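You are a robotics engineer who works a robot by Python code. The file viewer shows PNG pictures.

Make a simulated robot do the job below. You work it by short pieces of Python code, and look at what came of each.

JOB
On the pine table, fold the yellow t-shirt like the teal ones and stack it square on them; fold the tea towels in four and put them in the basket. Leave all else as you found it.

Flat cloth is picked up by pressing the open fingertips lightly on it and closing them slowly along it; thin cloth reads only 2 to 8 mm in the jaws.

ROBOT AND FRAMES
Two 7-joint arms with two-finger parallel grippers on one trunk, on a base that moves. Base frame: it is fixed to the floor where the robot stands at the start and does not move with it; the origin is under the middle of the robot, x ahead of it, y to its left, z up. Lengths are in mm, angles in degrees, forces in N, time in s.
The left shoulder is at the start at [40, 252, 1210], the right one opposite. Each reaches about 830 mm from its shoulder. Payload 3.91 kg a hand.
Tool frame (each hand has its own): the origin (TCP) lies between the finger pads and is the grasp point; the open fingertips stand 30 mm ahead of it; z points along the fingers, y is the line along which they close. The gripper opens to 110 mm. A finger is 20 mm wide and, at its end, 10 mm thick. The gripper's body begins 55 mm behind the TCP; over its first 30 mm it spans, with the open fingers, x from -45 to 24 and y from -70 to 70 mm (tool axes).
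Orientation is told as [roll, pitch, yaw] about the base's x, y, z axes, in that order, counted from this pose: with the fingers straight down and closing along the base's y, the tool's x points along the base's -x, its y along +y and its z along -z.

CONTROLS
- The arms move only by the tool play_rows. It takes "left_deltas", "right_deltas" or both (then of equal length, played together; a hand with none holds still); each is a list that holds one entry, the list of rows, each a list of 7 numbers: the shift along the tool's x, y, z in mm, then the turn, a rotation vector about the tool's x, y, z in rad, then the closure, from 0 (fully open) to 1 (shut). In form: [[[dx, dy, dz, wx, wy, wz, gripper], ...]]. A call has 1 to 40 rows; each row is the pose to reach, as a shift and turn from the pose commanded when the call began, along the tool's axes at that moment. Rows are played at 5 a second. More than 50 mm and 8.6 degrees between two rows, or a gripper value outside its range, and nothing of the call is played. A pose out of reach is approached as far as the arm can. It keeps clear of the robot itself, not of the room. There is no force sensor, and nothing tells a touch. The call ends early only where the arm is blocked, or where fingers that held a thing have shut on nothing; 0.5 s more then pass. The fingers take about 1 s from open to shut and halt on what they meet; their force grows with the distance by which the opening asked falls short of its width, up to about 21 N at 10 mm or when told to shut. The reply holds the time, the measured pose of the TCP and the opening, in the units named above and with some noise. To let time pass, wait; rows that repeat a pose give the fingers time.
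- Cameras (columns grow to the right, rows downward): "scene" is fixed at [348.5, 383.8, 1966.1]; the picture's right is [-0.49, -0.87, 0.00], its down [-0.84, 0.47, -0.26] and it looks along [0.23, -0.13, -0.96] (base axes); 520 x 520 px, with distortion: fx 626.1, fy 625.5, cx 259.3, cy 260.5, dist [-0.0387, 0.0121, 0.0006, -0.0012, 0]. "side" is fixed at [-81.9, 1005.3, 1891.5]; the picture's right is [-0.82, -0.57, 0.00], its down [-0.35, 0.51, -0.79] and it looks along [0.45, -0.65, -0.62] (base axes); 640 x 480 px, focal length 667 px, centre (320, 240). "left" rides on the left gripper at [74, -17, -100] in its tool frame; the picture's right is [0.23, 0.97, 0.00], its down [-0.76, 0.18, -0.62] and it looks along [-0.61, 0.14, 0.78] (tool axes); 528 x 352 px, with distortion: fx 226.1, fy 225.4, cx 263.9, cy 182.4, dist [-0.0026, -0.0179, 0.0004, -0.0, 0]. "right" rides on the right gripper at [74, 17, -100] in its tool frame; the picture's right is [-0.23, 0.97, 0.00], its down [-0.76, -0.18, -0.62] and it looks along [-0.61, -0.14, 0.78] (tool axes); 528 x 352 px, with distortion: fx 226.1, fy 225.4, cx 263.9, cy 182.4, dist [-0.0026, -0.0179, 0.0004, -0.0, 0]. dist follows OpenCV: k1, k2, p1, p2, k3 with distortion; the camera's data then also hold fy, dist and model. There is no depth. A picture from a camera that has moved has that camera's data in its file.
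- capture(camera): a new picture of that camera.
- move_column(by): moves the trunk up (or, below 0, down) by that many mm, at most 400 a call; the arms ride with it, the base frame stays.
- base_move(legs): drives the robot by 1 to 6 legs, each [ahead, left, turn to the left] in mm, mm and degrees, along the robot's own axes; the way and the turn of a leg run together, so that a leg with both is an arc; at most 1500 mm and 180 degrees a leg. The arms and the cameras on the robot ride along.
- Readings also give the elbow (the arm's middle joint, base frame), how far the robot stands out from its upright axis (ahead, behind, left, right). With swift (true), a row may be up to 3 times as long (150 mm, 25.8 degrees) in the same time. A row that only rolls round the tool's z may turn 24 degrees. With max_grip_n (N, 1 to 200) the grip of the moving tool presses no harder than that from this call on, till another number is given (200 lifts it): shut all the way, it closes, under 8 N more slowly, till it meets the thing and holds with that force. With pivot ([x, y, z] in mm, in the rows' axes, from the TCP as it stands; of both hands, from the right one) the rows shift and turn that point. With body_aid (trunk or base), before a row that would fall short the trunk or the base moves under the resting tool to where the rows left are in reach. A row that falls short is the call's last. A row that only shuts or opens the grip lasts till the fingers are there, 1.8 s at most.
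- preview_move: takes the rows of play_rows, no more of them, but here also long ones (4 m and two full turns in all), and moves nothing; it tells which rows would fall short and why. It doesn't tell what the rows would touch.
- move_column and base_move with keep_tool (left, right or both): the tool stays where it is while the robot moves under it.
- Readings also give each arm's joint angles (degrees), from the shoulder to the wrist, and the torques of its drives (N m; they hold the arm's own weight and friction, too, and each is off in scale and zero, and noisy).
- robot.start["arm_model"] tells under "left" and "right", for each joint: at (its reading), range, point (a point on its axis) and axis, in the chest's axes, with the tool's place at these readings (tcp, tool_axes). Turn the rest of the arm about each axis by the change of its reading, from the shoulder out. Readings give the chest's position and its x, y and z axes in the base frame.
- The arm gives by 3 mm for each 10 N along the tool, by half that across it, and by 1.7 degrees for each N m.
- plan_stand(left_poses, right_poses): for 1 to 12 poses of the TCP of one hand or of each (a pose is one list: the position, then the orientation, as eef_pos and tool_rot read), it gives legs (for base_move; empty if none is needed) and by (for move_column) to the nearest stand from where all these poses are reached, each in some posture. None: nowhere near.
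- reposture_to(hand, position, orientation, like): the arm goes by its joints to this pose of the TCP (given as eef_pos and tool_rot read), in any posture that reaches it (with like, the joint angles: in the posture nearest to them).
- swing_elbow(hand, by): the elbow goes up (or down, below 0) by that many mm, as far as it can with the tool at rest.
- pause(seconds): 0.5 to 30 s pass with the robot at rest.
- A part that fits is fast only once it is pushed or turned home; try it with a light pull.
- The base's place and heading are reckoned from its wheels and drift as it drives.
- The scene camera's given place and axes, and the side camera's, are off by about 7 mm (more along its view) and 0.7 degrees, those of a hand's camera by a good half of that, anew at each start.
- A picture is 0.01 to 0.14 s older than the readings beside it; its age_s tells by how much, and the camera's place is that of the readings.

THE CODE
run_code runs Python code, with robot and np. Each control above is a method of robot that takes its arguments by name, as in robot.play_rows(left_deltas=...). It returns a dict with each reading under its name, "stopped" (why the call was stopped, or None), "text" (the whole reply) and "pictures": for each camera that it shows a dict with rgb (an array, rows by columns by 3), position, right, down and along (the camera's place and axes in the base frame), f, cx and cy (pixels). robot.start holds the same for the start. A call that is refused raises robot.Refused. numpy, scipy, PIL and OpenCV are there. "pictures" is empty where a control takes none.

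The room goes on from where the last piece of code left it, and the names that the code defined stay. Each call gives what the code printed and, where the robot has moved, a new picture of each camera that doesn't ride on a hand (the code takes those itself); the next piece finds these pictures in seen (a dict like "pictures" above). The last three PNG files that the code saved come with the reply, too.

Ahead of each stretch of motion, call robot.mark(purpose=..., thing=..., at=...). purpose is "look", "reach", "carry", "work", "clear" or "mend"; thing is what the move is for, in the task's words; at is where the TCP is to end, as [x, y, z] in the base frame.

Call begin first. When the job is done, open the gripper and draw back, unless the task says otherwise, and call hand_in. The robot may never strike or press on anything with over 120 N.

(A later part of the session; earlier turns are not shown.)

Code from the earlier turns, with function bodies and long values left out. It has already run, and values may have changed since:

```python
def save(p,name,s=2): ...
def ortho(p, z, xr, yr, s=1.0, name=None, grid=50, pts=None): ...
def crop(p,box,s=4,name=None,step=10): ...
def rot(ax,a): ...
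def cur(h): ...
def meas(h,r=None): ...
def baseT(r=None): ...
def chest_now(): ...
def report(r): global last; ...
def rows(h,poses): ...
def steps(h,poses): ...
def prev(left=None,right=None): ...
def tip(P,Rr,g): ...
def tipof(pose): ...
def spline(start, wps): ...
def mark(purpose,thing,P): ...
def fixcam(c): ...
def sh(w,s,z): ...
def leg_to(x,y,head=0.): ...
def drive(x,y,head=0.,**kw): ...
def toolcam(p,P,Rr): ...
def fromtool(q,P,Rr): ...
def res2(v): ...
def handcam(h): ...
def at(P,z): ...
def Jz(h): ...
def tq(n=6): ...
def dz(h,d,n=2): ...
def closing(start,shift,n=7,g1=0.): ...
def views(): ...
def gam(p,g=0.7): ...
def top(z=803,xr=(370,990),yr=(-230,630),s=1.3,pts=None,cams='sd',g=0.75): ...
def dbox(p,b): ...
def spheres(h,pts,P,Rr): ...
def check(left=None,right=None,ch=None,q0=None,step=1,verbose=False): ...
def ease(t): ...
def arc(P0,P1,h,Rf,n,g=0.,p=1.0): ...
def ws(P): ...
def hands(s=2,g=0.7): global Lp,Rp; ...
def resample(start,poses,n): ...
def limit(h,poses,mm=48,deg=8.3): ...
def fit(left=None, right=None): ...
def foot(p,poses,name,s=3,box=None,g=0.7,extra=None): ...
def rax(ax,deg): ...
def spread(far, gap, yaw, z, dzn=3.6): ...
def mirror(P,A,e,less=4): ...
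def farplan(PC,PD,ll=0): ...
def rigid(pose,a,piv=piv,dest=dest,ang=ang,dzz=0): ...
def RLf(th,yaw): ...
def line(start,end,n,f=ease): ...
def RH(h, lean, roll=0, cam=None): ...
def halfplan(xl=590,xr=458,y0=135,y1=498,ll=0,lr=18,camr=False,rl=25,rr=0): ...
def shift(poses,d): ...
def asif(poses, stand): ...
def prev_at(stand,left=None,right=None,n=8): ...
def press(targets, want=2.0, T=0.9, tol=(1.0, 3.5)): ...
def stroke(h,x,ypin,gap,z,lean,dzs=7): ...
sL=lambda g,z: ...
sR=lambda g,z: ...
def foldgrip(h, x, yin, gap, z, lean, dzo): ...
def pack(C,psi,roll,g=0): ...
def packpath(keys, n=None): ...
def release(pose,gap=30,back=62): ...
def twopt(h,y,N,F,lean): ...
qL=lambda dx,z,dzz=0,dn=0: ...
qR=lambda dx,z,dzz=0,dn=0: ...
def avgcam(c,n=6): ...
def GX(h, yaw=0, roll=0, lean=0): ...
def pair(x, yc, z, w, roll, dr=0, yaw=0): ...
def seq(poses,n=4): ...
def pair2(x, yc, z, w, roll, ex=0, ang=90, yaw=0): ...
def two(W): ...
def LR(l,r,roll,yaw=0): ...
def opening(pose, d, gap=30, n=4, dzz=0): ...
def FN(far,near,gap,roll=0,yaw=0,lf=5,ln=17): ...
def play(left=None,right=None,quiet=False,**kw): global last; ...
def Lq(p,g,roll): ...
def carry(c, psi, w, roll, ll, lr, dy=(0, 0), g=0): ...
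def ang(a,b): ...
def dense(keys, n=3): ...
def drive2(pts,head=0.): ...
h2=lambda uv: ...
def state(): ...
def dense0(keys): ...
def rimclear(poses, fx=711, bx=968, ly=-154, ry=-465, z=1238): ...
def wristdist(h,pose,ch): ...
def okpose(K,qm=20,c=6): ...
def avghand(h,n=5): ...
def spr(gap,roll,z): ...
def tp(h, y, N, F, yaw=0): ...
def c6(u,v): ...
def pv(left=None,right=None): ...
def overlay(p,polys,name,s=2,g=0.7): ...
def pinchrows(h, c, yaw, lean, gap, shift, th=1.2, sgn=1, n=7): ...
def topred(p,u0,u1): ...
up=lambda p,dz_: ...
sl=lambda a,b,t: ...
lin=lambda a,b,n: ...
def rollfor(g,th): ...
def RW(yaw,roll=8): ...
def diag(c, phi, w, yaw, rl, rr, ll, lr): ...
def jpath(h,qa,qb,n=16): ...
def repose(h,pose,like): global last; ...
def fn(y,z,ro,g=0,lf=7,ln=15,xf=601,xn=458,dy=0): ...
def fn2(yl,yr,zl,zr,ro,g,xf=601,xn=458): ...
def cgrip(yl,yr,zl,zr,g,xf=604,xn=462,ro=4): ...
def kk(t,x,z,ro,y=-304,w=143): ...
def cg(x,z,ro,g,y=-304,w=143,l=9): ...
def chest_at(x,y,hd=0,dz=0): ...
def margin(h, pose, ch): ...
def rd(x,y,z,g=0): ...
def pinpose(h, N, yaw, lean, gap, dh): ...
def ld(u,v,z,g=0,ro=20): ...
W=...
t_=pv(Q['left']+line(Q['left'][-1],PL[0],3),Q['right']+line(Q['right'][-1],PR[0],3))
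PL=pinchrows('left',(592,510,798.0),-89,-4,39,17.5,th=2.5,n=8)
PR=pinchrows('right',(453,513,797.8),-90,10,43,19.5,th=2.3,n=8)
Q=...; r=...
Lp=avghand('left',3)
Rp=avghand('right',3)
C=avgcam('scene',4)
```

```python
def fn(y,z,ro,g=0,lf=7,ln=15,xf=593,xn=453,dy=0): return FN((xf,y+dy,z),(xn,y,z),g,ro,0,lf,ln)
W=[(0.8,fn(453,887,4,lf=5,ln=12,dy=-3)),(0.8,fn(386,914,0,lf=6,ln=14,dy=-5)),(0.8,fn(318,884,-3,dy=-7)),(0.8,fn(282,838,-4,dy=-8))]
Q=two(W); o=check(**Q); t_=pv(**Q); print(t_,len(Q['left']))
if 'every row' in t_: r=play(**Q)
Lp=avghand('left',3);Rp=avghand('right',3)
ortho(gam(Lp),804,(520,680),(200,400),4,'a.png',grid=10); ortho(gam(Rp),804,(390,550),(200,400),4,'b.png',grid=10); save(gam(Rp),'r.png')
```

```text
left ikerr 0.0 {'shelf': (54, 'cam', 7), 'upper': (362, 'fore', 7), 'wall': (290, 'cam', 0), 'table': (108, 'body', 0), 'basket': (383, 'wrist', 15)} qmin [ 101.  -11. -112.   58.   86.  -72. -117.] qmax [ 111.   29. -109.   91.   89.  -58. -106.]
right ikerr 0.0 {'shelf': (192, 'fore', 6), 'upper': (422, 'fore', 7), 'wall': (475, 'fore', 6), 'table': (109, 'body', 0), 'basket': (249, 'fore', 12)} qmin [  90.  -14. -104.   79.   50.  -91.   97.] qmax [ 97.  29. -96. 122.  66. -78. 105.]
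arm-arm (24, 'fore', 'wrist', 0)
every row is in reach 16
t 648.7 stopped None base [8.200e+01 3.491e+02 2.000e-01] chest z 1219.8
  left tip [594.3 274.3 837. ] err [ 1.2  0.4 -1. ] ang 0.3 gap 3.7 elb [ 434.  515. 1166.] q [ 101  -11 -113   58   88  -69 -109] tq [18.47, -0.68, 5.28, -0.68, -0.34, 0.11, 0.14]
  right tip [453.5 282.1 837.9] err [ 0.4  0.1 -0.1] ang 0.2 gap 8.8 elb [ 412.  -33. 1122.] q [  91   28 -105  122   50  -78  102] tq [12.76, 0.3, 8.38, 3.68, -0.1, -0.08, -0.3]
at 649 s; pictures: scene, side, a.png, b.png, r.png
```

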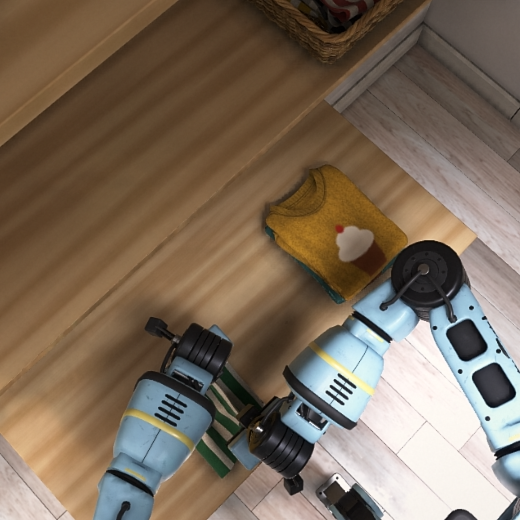

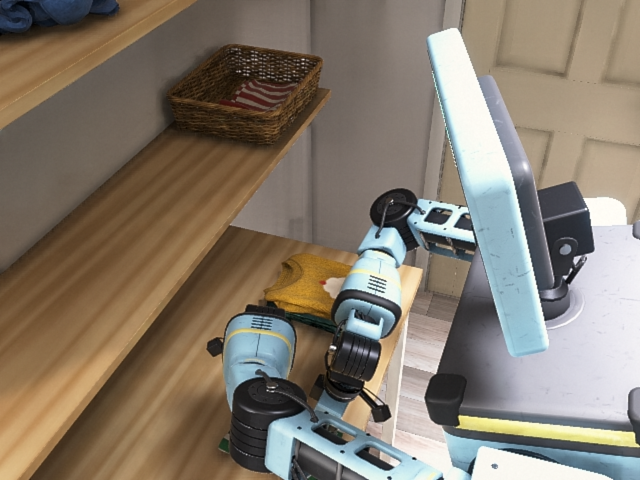

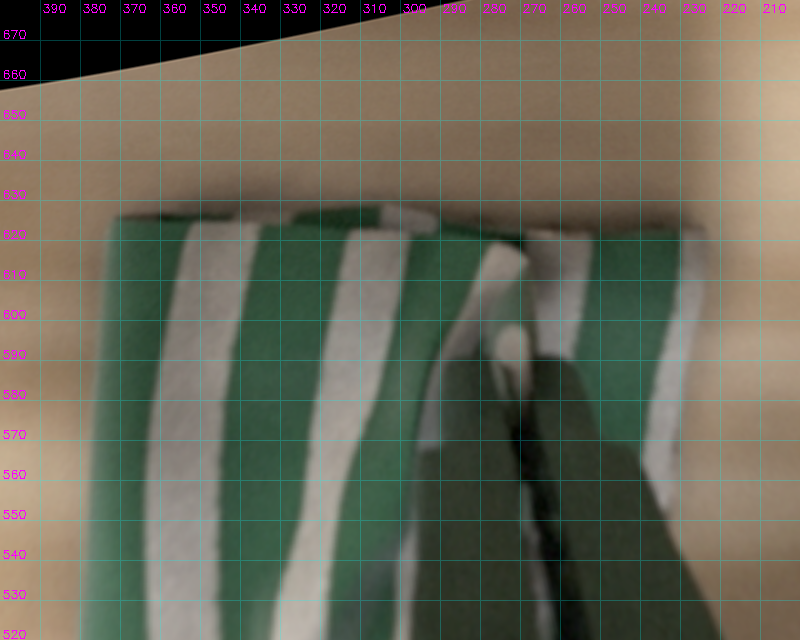

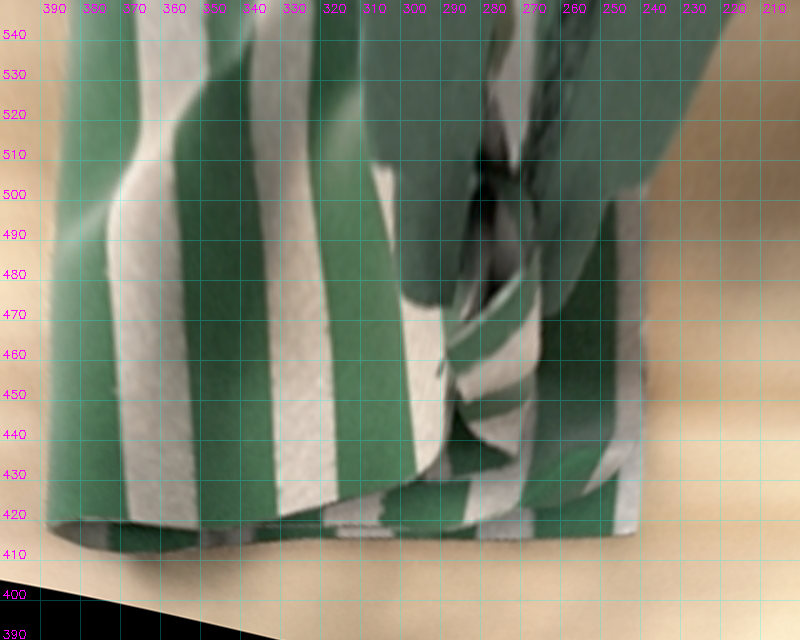

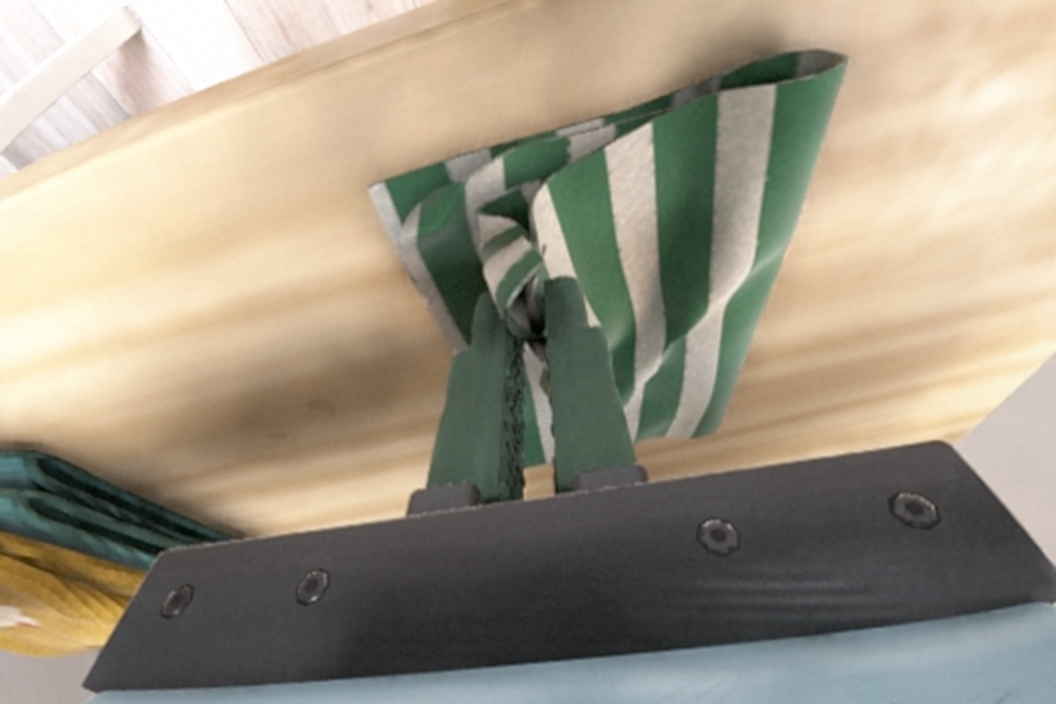

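```python
Q=two([(0.8,fn(272,811,-3,dy=-13))]); print(pv(**Q)); r=play(**Q)
Lp=avghand('left',3);Rp=avghand('right',3)
crop(gam(Lp),(120,60,370,230),4,'a.png'); crop(gam(Rp),(160,30,410,230),4,'b.png')
```

```text
every row is in reach
t 650.1 stopped None base [8.200e+01 3.491e+02 2.000e-01] chest z 1219.9
  left tip [593.6 260.1 811.3] err [0.6 1.  0.3] ang 0.2 gap 3.7 elb [ 425.  497. 1144.] q [  97  -14 -113   51   87  -68 -111] tq [17.65, -1.41, 4.37, -0.49, -0.28, 0.35, 0.13]
  right tip [453.3 272.8 811. ] err [ 0.3  0.8 -0. ] ang 0.0 gap 8.8 elb [ 406.  -35. 1108.] q [  89   29 -107  120   46  -76  101] tq [12.21, 0.71, 8.0, 4.16, -0.11, -0.06, -0.33]
at 650 s; pictures: scene, side, a.png, b.png
```

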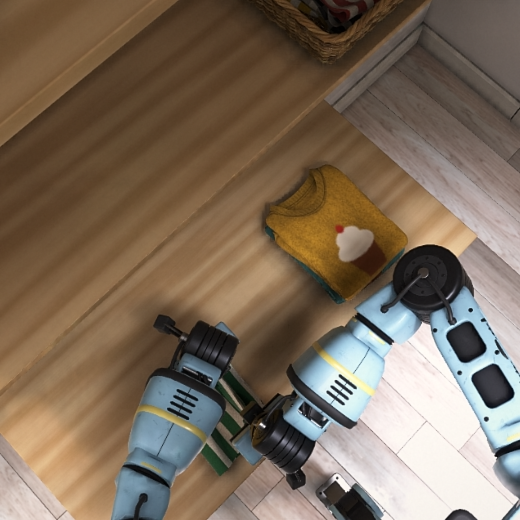

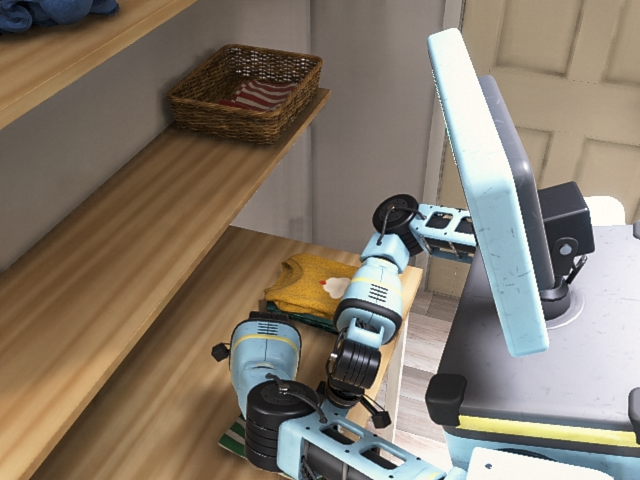

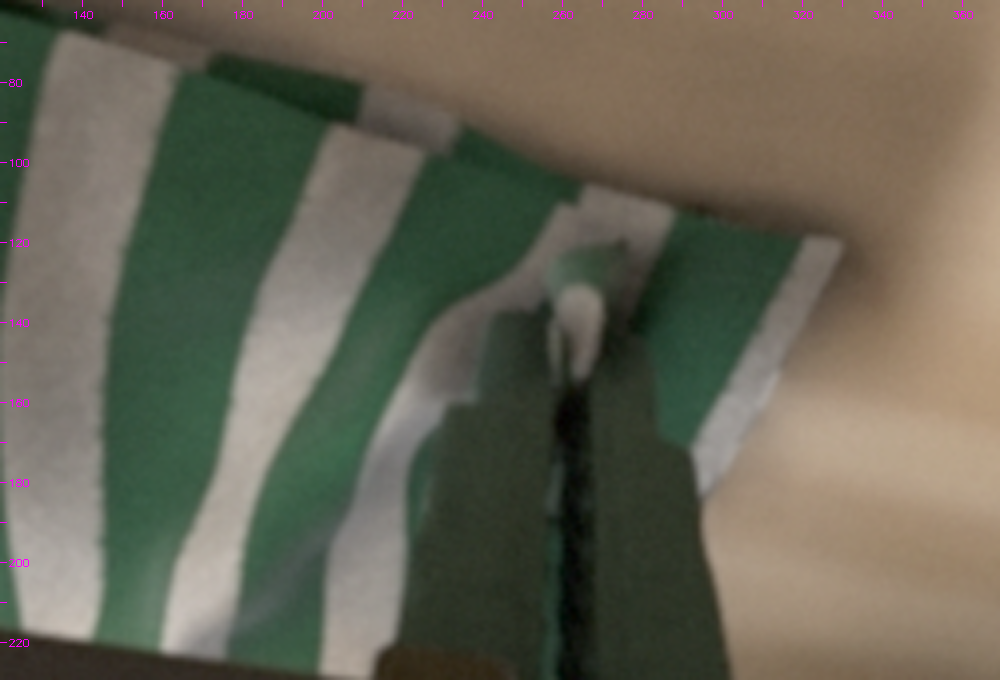

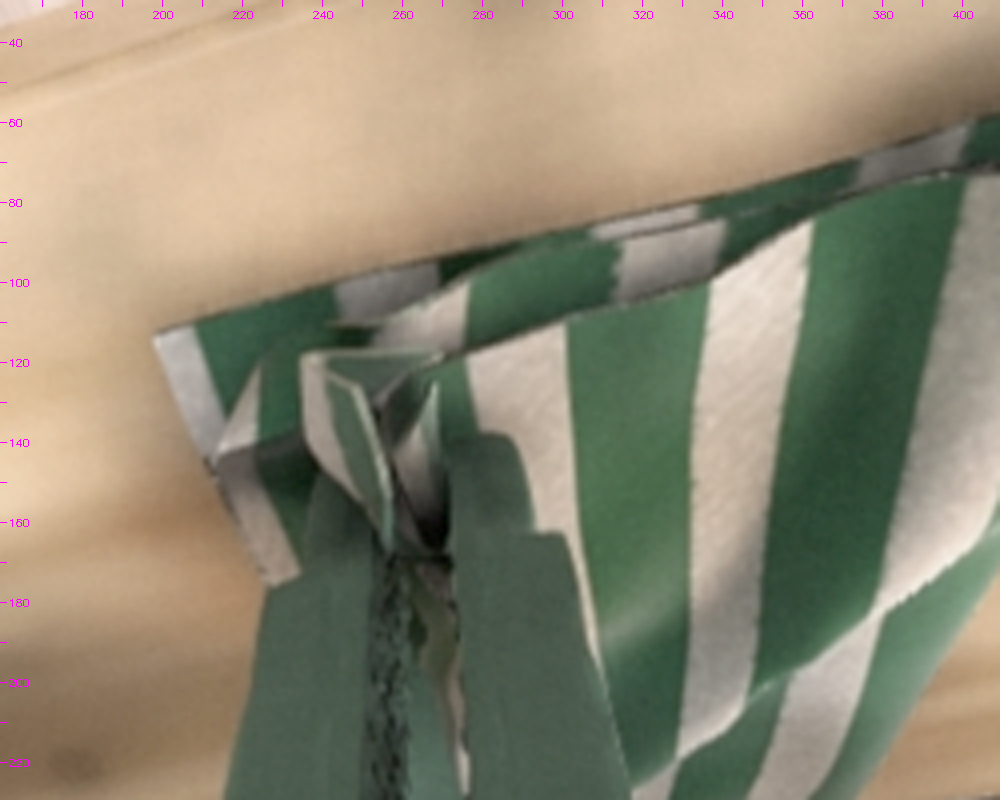

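```python
def fn2(yl,yr,zl,zr,ro,g,xf=593,xn=453): return FN((xf,yl,zl),(xn,yr,zr),g,ro,0,7,15)
W=[(0.6,fn2(261-12,276-12,813,812,-1,24)),(1.0,fn2(230-12,238-12,814,812,5,24)),(0.8,fn2(222,229,862,860,5,24))]
Q=two(W); o=check(**Q); t_=pv(**Q); print(t_)
if 'every row' in t_:
    mark('clear','green tea towel',Q['right'][-1][0]); r=play(**Q)
Lp=avghand('left',3);Rp=avghand('right',3)
ortho(gam(Lp),806,(400,680),(170,410),3.2,'a.png',grid=20); ortho(gam(Rp),806,(400,680),(170,410),3.2,'b.png',grid=20); save(gam(Rp),'r.png')
```

```text
left ikerr 0.0 {'shelf': (87, 'wrist', 11), 'upper': (417, 'fore', 11), 'wall': (296, 'cam', 0), 'table': (84, 'body', 0), 'basket': (361, 'body', 11)} qmin [  95.  -16. -113.   48.   87.  -67. -112.] qmax [ 101.  -13. -108.   56.   89.  -62. -109.]
right ikerr 0.0 {'shelf': (230, 'fore', 11), 'upper': (448, 'fore', 11), 'wall': (511, 'body', 0), 'table': (83, 'body', 7), 'basket': (247, 'fore', 11)} qmin [  89.   29. -110.  120.   47.  -85.   99.] qmax [  96.   32. -106.  126.   54.  -76.  101.]
arm-arm (31, 'fore', 'wrist', 1)
every row is in reach
t 653.0 stopped None base [8.200e+01 3.491e+02 2.000e-01] chest z 1219.9
  left tip [593.7 222.9 861.5] err [ 0.8  0.9 -0.5] ang 0.1 gap 23.8 elb [ 432.  503. 1170.] q [ 101  -13 -108   56   90  -65 -110] tq [18.57, -1.51, 5.74, -0.8, -0.02, 0.04, 0.05]
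  right tip [453.1 229.4 860.1] err [0.1 0.4 0.1] ang 0.1 gap 24.1 elb [ 410.  -51. 1149.] q [  96   32 -107  126   54  -85  100] tq [13.25, 0.48, 8.22, 3.2, -0.25, -0.31, -0.28]
at 653 s; pictures: scene, side, a.png, b.png, r.png
```

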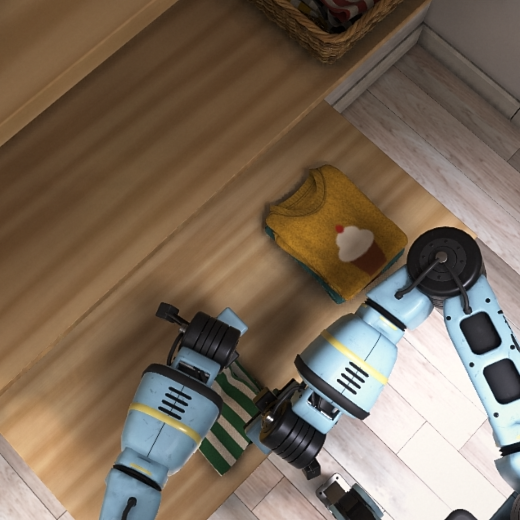

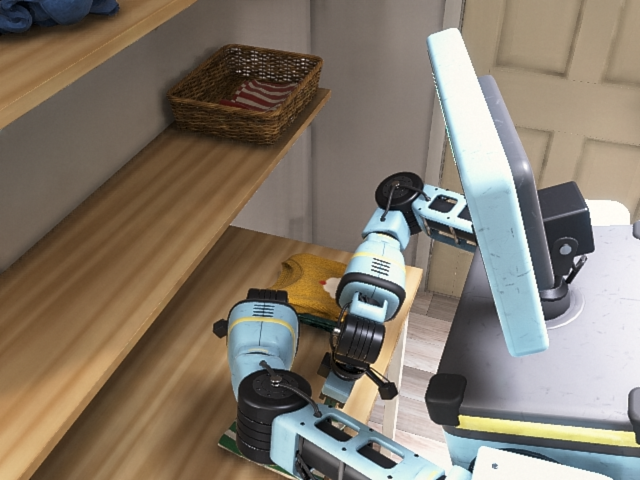

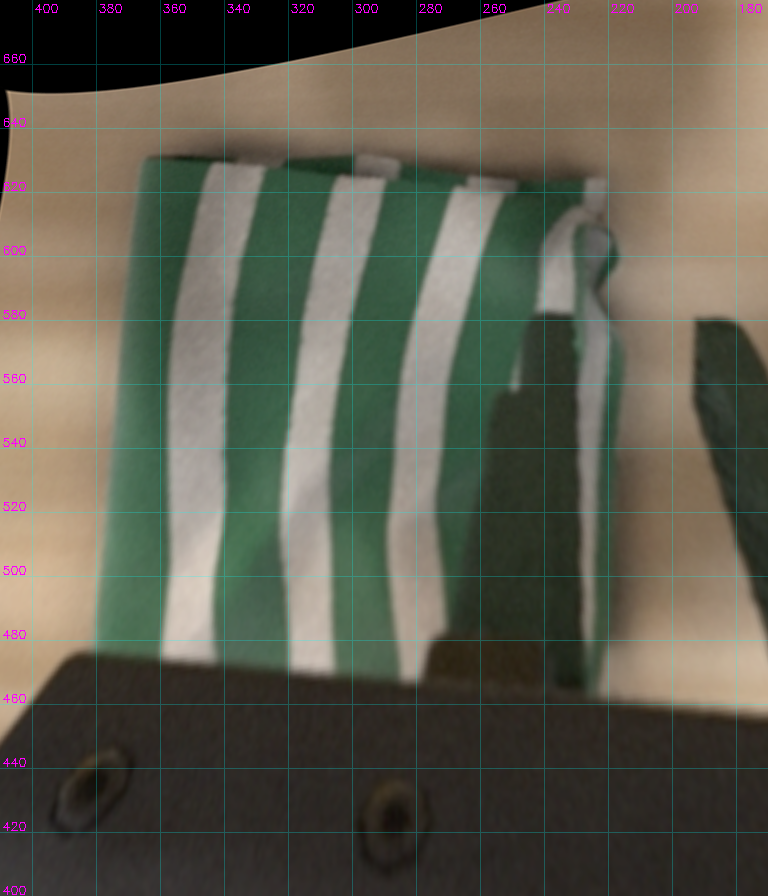

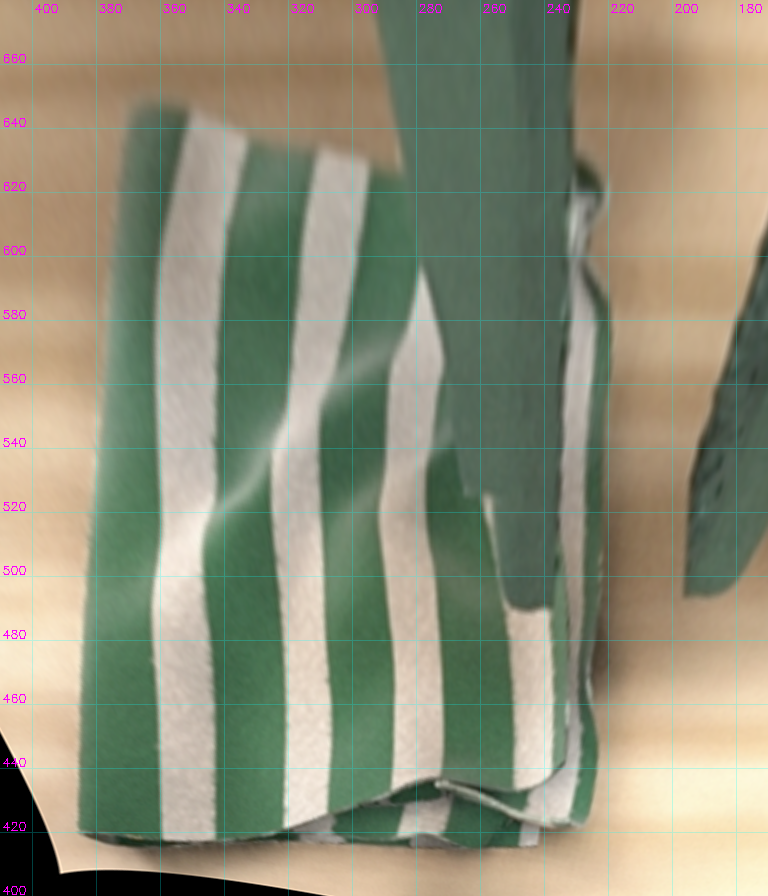

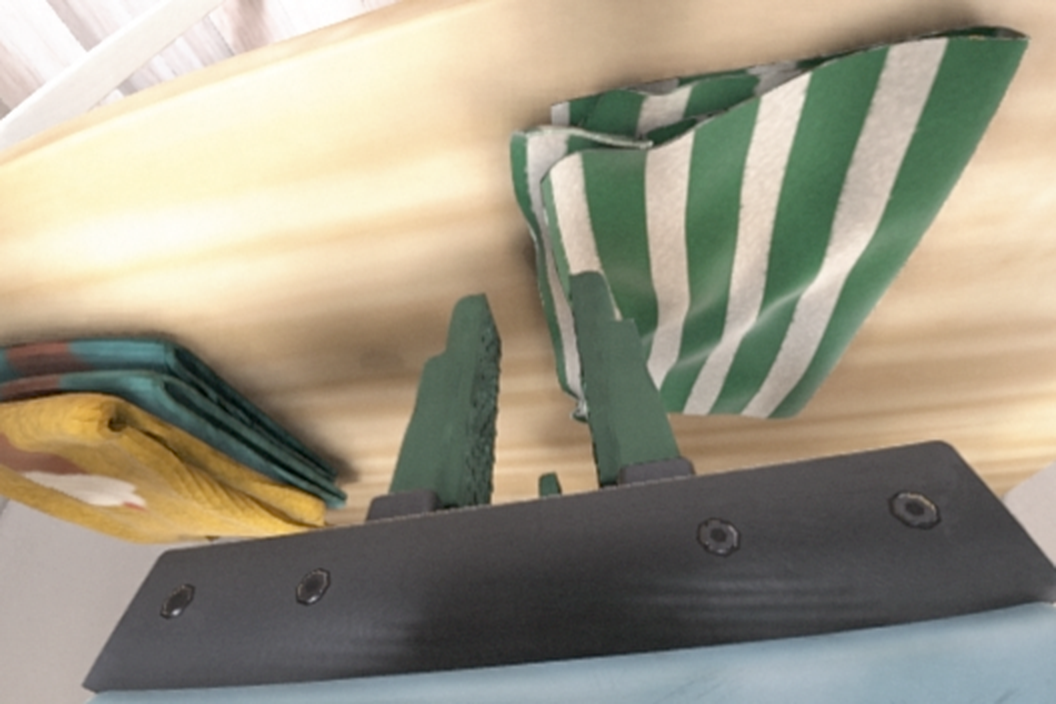

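```python
def cgrip(yl,yr,zl,zr,g,xf=598,xn=447,ro=4,yaw=-5): return FN((xf,yl,zl),(xn,yr,zr),g,ro,yaw,4,10)
G0=cgrip(366+6-25,381+6-26,799.8,799.3,(50,52))
Q=two([(1.4,(up(G0[0],45),up(G0[1],45)))]); o=check(**Q); t_=pv(**Q); print(t_)
if 'every row' in t_:
    mark('reach','folded green tea towel',G0[1][0]); r=play(**Q)
Lp=avghand('left',3);Rp=avghand('right',3)
ortho(gam(Lp),807,(550,680),(290,420),5,'a.png',grid=10); ortho(gam(Rp),807,(400,530),(290,420),5,'b.png',grid=10); save(gam(Rp),'r.png')
```

```text
left ikerr 0.0 {'shelf': (78, 'wrist', 6), 'upper': (402, 'fore', 4), 'wall': (282, 'cam', 6), 'table': (117, 'body', 6), 'basket': (367, 'body', 0)} qmin [ 101.  -12. -110.   57.   89.  -65. -117.] qmax [ 103.    7. -109.   74.   89.  -63. -109.]
right ikerr 0.0 {'shelf': (202, 'fore', 6), 'upper': (445, 'fore', 1), 'wall': (485, 'fore', 6), 'table': (118, 'body', 6), 'basket': (245, 'fore', 0)} qmin [  92.    9. -107.  106.   55.  -88.  100.] qmax [  96.   31. -102.  125.   62.  -85.  106.]
arm-arm (35, 'fore', 'wrist', 5)
every row is in reach
t 654.7 stopped None base [8.200e+01 3.491e+02 2.000e-01] chest z 1219.5
  left tip [598.5 347.3 844.2] err [ 0.4  0.3 -0.7] ang 0.3 gap 49.0 elb [ 446.  617. 1173.] q [ 102    7 -110   74   88  -64 -117] tq [19.34, 0.31, 6.41, 0.05, -0.14, 0.05, 0.13]
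  right tip [447.2 361.4 844.5] err [0.3 0.4 0.2] ang 0.1 gap 50.7 elb [ 437.   78. 1116.] q [  91    9 -101  106   62  -88  106] tq [13.7, -0.94, 8.96, 3.42, -0.21, -0.15, -0.29]
at 655 s; pictures: scene, side, a.png, b.png, r.png
```

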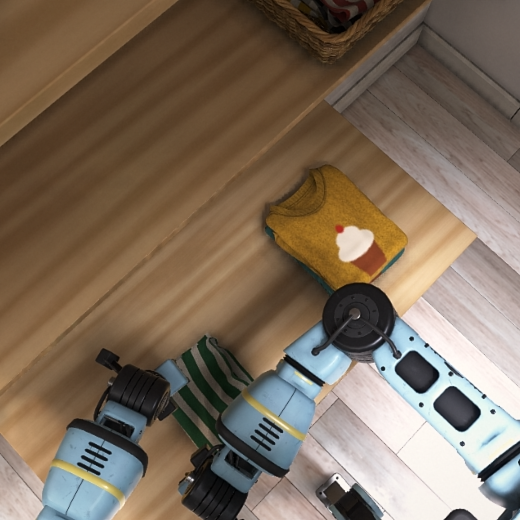

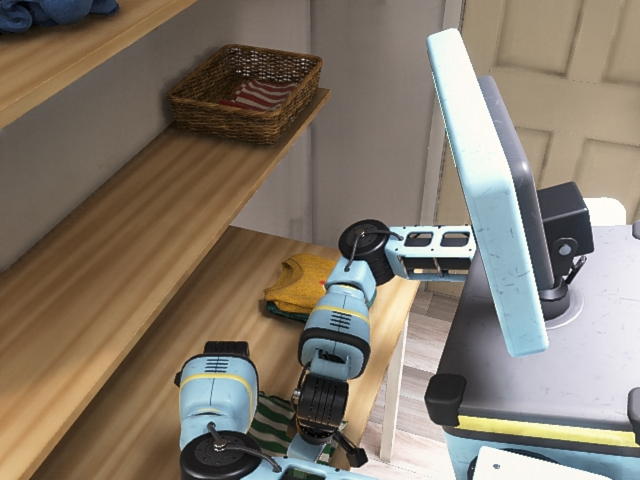

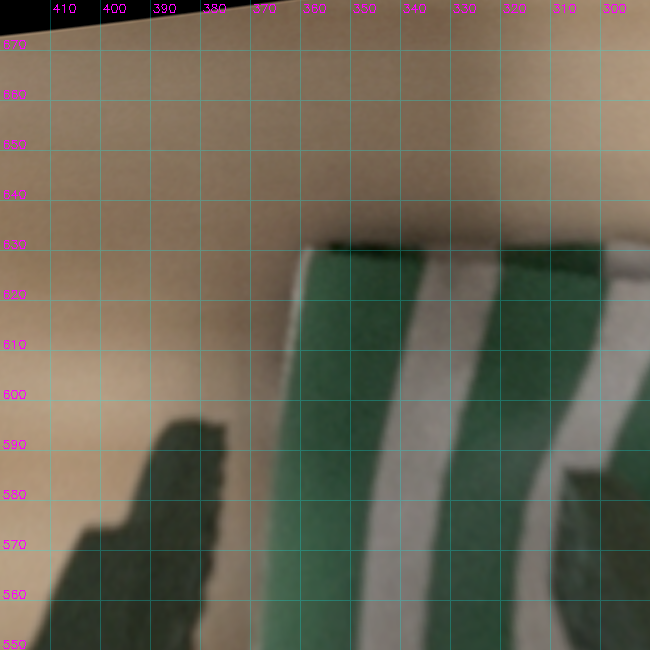

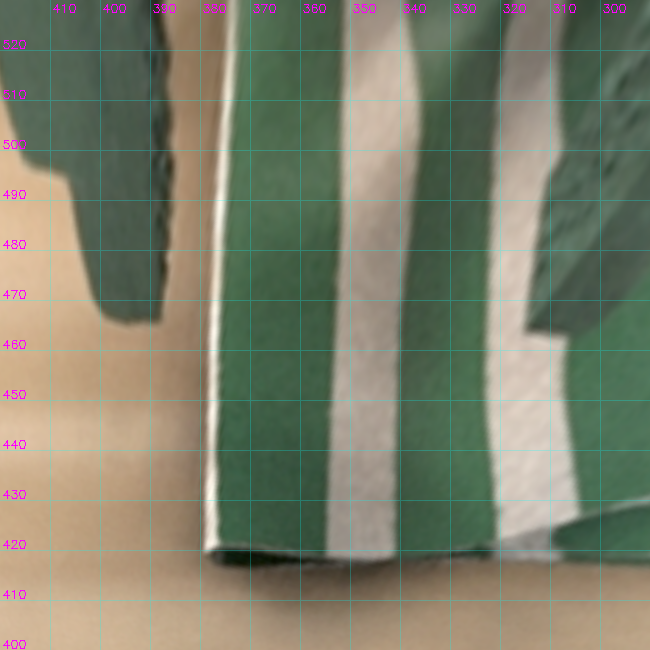

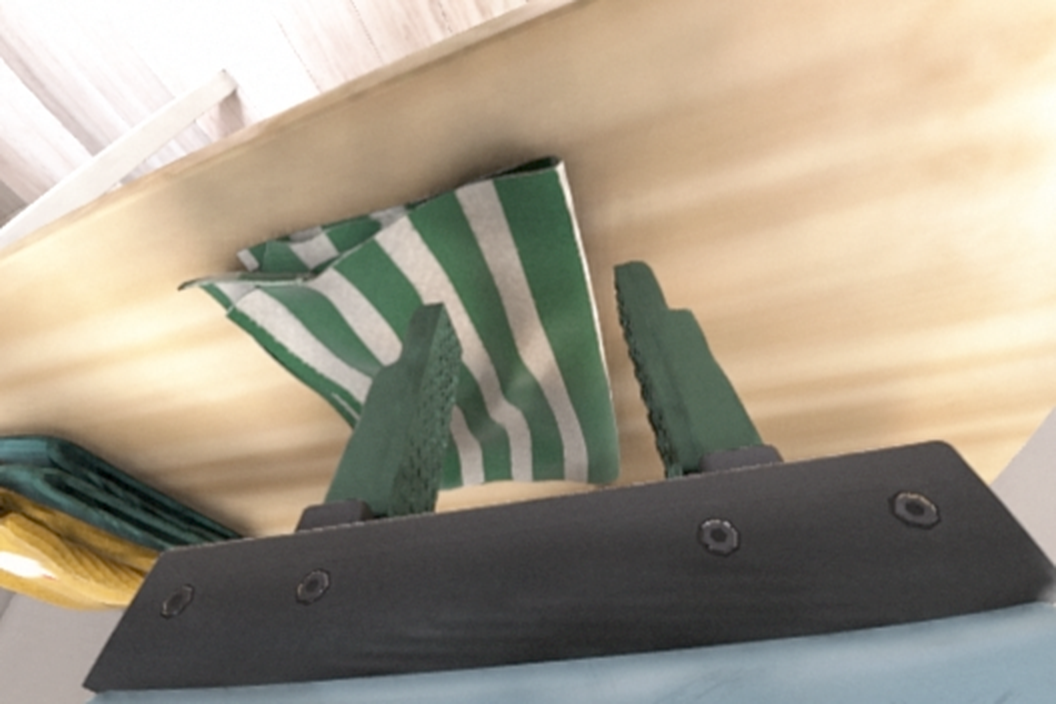

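```python
G0=cgrip(364+5.5-25,378.5+5.5-26,799.8,799.3,(50,52),xf=598,xn=445)
Q=two([(0.4,(up(G0[0],18),up(G0[1],18))),(0.6,G0)]); r=play(**Q)
Lp=avghand('left',3);Rp=avghand('right',3)
crop(gam(Lp),(170,60,370,230),5,'a.png'); crop(gam(Rp),(160,60,360,230),5,'b.png')
```

```text
t 655.9 stopped None base [8.200e+01 3.491e+02 2.000e-01] chest z 1219.3
  left tip [598.6 345.6 801.7] err [0.5 1.1 1.9] ang 0.3 gap 49.0 elb [ 443.  604. 1148.] q [  98    5 -112   69   87  -60 -118] tq [15.75, -1.37, 4.53, -0.19, -0.11, 0.42, 0.05]
  right tip [445.1 358.5 801.6] err [0.  0.5 2.3] ang 0.1 gap 51.0 elb [ 430.   79. 1095.] q [  88    9 -105  103   58  -84  106] tq [11.34, -1.74, 6.96, 2.76, -0.04, 0.18, -0.31]
at 656 s; pictures: scene, side, a.png, b.png
```

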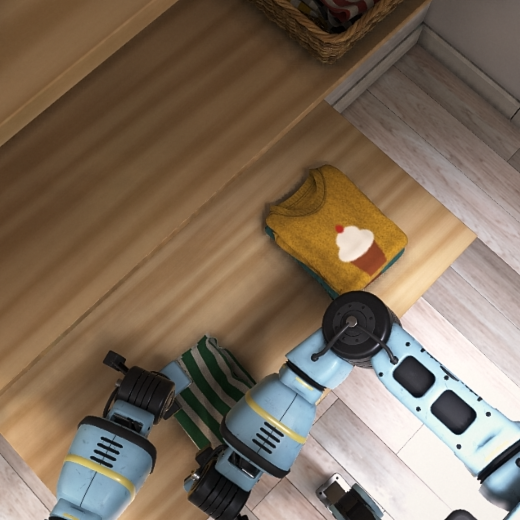

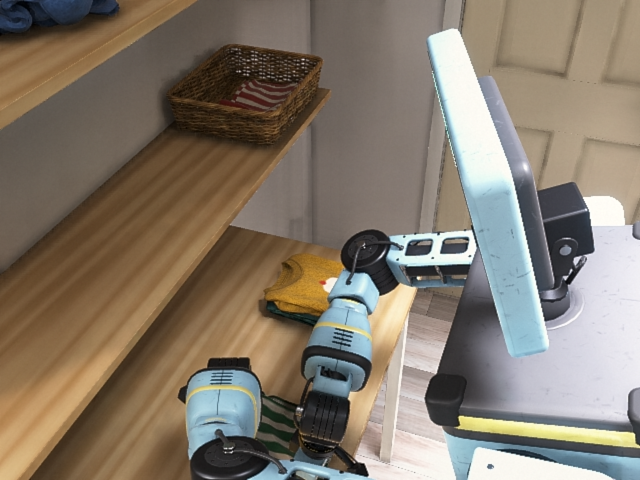

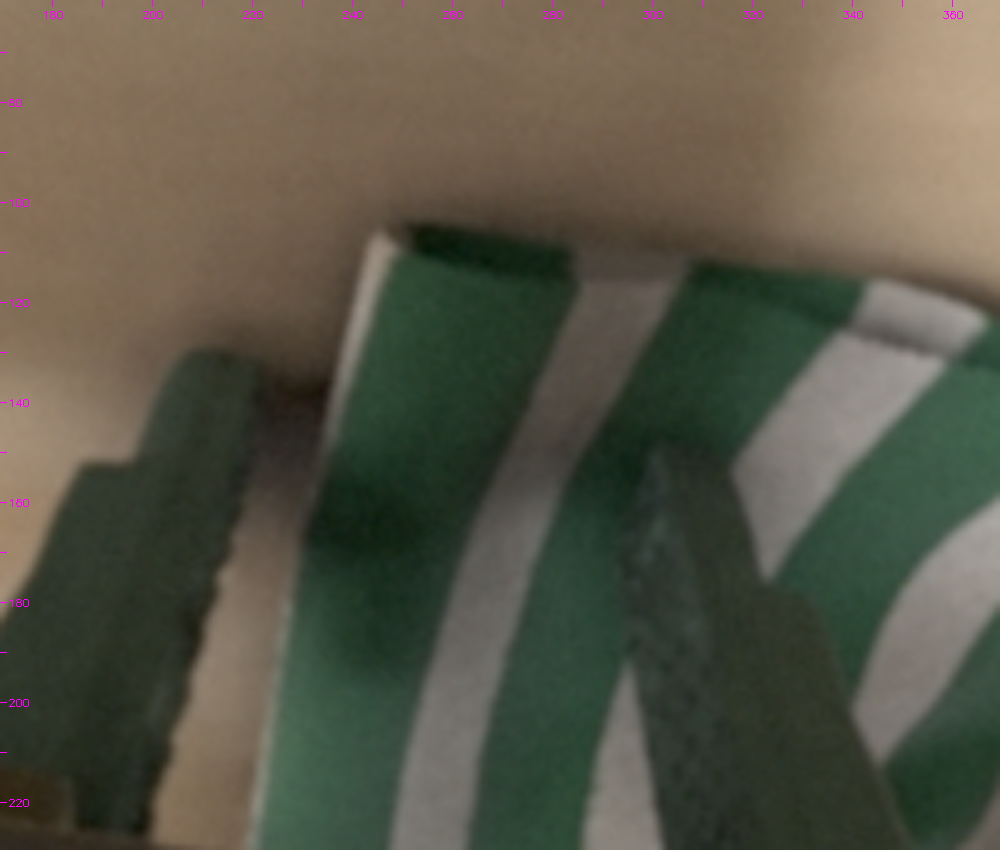

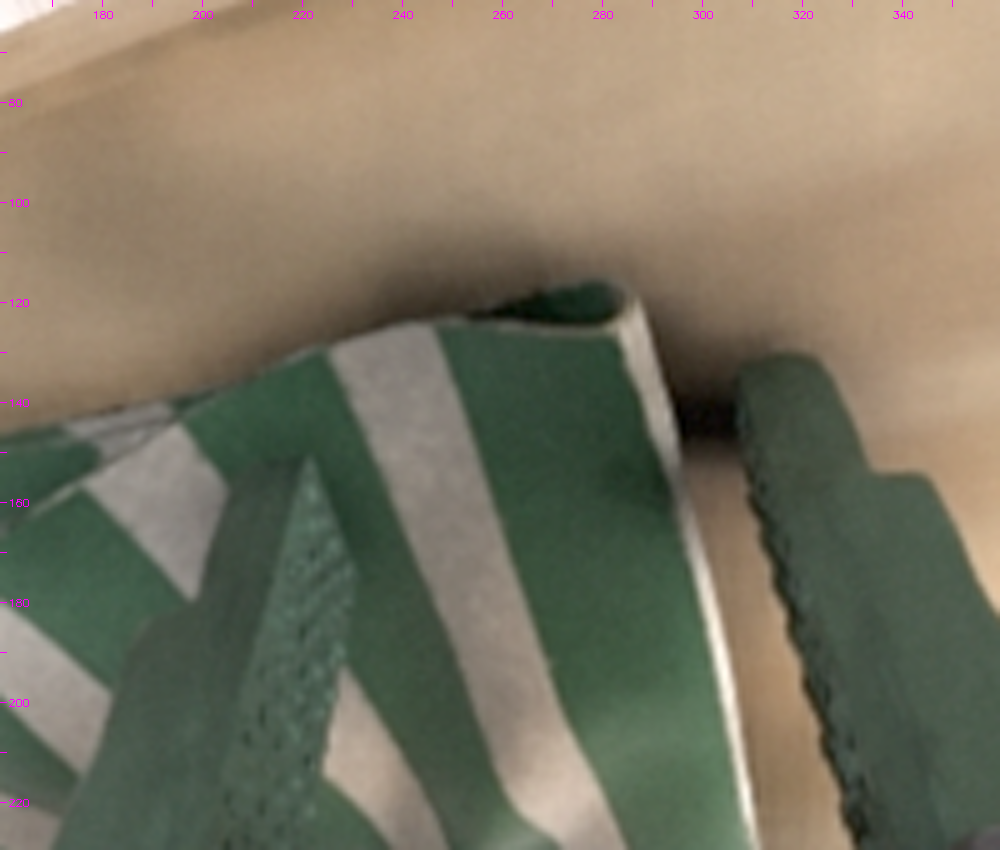

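```python
d_=rot('z',-5)@np.array([0,-1,0.])
cL=closing(cur('left'),d_*20,n=8); cR=closing(cur('right'),d_*21,n=8)
r=play(left=cL+[cL[-1]],right=cR+[cR[-1]])
if r['right_finger_gap']>=4 and r['left_finger_gap']>=3:
    mark('carry','folded green tea towel',(760,-310,1240))
    a,b=cur('left'),cur('right')
    Q=two([(0.8,(tip(tipof(a)+[0,-4,28],a[1],0),tip(tipof(b)+[0,-4,28],b[1],0)))]); r=play(**Q)
Lp=avghand('left',3);Rp=avghand('right',3)
crop(gam(Lp),(170,60,370,230),5,'a.png'); crop(gam(Rp),(160,60,360,230),5,'b.png')
```

```text
t 658.0 stopped None base [8.200e+01 3.491e+02 2.000e-01] chest z 1219.1
  left tip [596.7 325.6 802.3] err [0.4 0.9 2.5] ang 0.2 gap 4.4 elb [ 443.  587. 1144.] q [  97    2 -111   66   87  -61 -118] tq [16.09, -1.33, 4.78, -0.78, -0.31, 0.38, 0.05]
  right tip [444.7 339.6 802.7] err [1.4 2.3 3.4] ang 0.4 gap 11.2 elb [ 429.   58. 1097.] q [  88   12 -105  106   57  -84  105] tq [10.1, -0.17, 4.99, 3.11, 0.78, -0.47, -0.29]
t 660.0 stopped None base [8.200e+01 3.491e+02 2.000e-01] chest z 1219.4
  left tip [597.4 321.5 826.8] err [ 1.1  0.8 -1. ] ang 0.2 gap 4.4 elb [ 445.  590. 1158.] q [ 100    2 -110   68   88  -63 -117] tq [19.19, -0.31, 6.4, -0.65, -0.34, 0.24, 0.11]
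  right tip [443.1 334.5 827.2] err [ 0.   1.3 -0.1] ang 0.2 gap 10.2 elb [ 433.   51. 1108.] q [  90   14 -103  109   60  -86  106] tq [12.84, -1.58, 8.45, 3.84, 0.17, -0.16, -0.27]
at 660 s; pictures: scene, side, a.png, b.png
```

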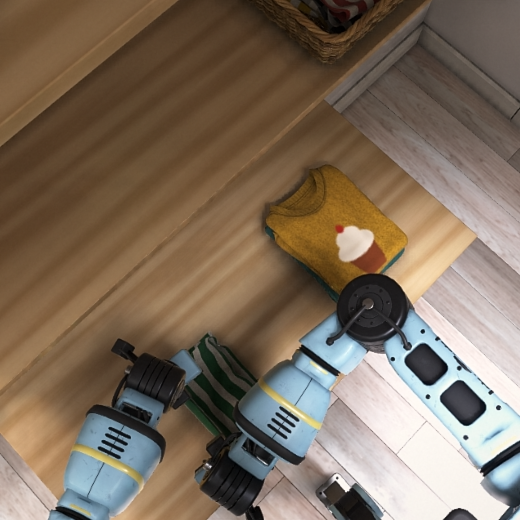

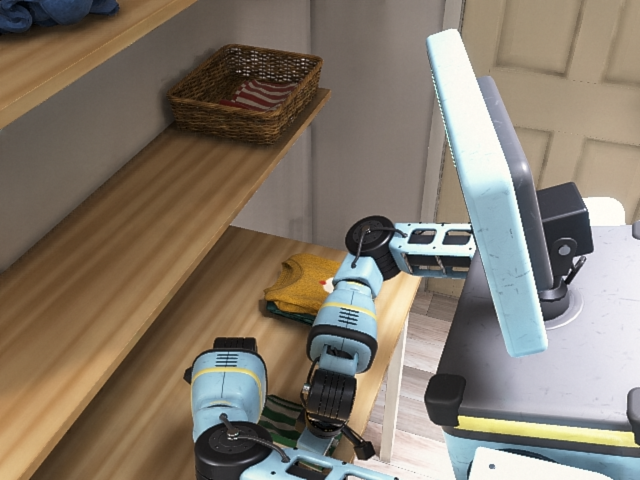

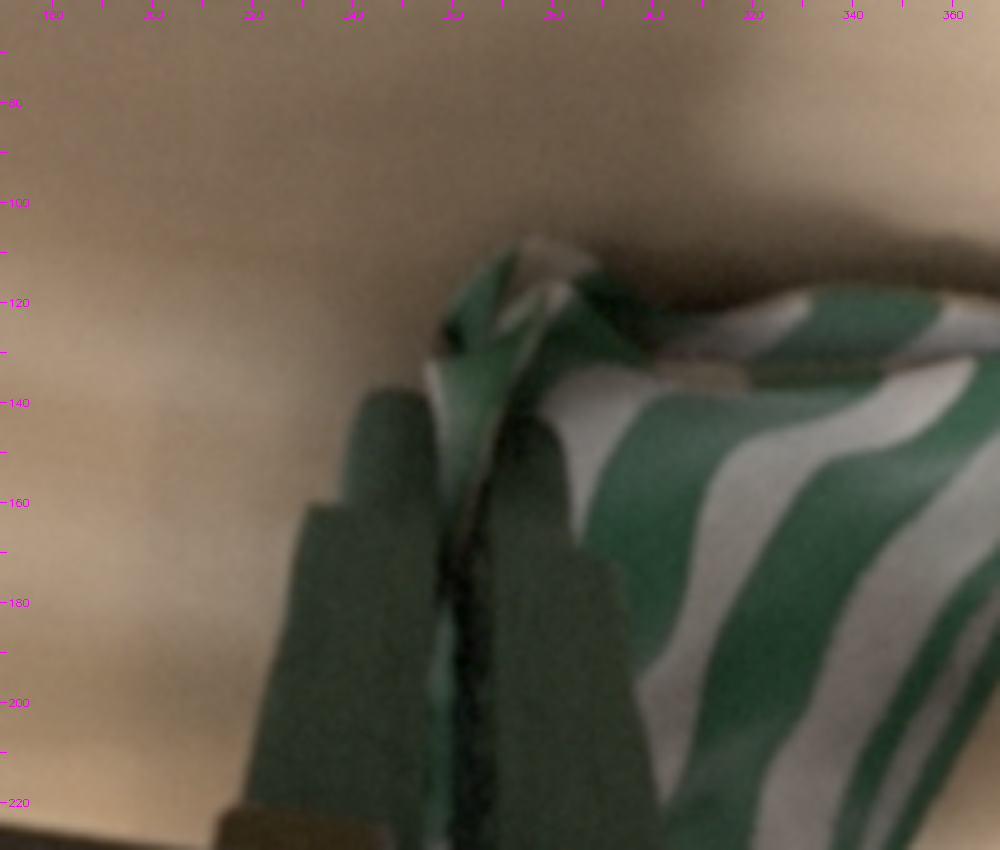

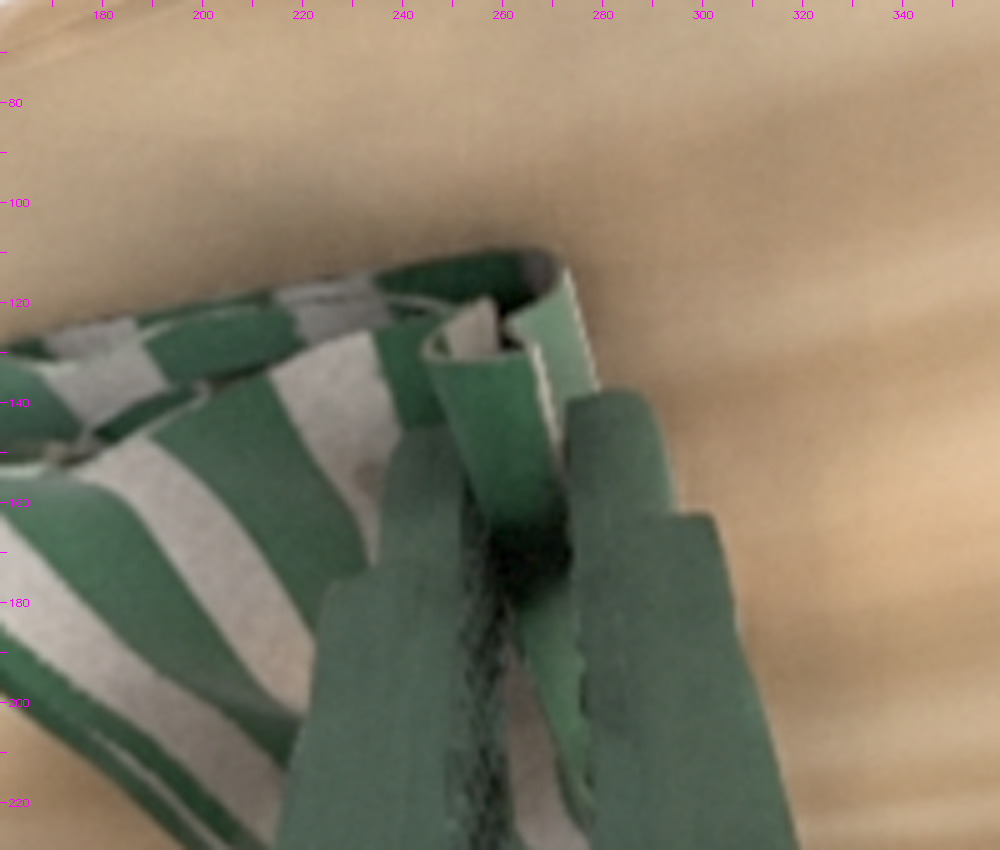

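```python
c0,psi0,w0=state(); print(c0,psi0,w0)
keys=[(0,(c0,psi0,w0,4,-4,10,-5-psi0,-5-psi0)),(1.2,((502,312,940),13,w0-1,5,-1,10,0,0)),(1.5,((482,323,1140),56,w0-1,10,5,9,0,0)),(1.5,((499,349,1335),90,w0-1,18,9,9,0,0))]
Q=dense(keys); o=check(**Q); t_=pv(**Q); print(t_,len(Q['left']))
if 'every row' in t_: r=play(**Q)
Lp=avghand('left',3);Rp=avghand('right',3); S=avgcam('side',3)
crop(gam(Lp),(170,30,370,230),4,'a.png'); crop(gam(Rp),(160,30,360,230),4,'b.png')
```

```text
[519.71330727 326.82800869 827.55      ] -4.669421726138945 153.5969478877502
left ikerr 0.0 {'shelf': (39, 'cam', 6), 'upper': (181, 'body', 20), 'wall': (284, 'cam', 0), 'table': (105, 'body', 0), 'basket': (430, 'body', 5)} qmin [ 100.    3. -109.   69.   88.  -93. -115.] qmax [153.  28. -89. 103. 119. -64. -20.]
right ikerr 0.0 {'shelf': (201, 'fore', 3), 'upper': (181, 'body', 20), 'wall': (438, 'body', 20), 'table': (106, 'body', 0), 'basket': (238, 'fore', 8)} qmin [  91.   14. -103.   96.   60. -110.  -12.] qmax [134.  32. -63. 132. 105. -87. 105.]
arm-arm (39, 'fore', 'wrist', 0)
every row is in reach 21
t 664.7 stopped None base [8.200e+01 3.491e+02 2.000e-01] chest z 1219.1
  left tip [ 499.2  424.6 1334.1] err [ 0.2 -0.7 -0.9] ang 0.3 gap 4.1 elb [ 330.  731. 1436.] q [154  27 -90  95 119 -92 -20] tq [12.29, 2.23, 4.33, -4.86, -0.51, -0.72, 0.17]
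  right tip [ 497.2  274.7 1335.1] err [-1.7  1.8  0.1] ang 0.6 gap 10.2 elb [ 368.  -27. 1397.] q [ 142   27  -75   96  111 -102  -15] tq [12.8, 2.13, 7.09, -2.77, -0.62, -0.92, -0.24]
at 665 s; pictures: scene, side, a.png, b.png
```

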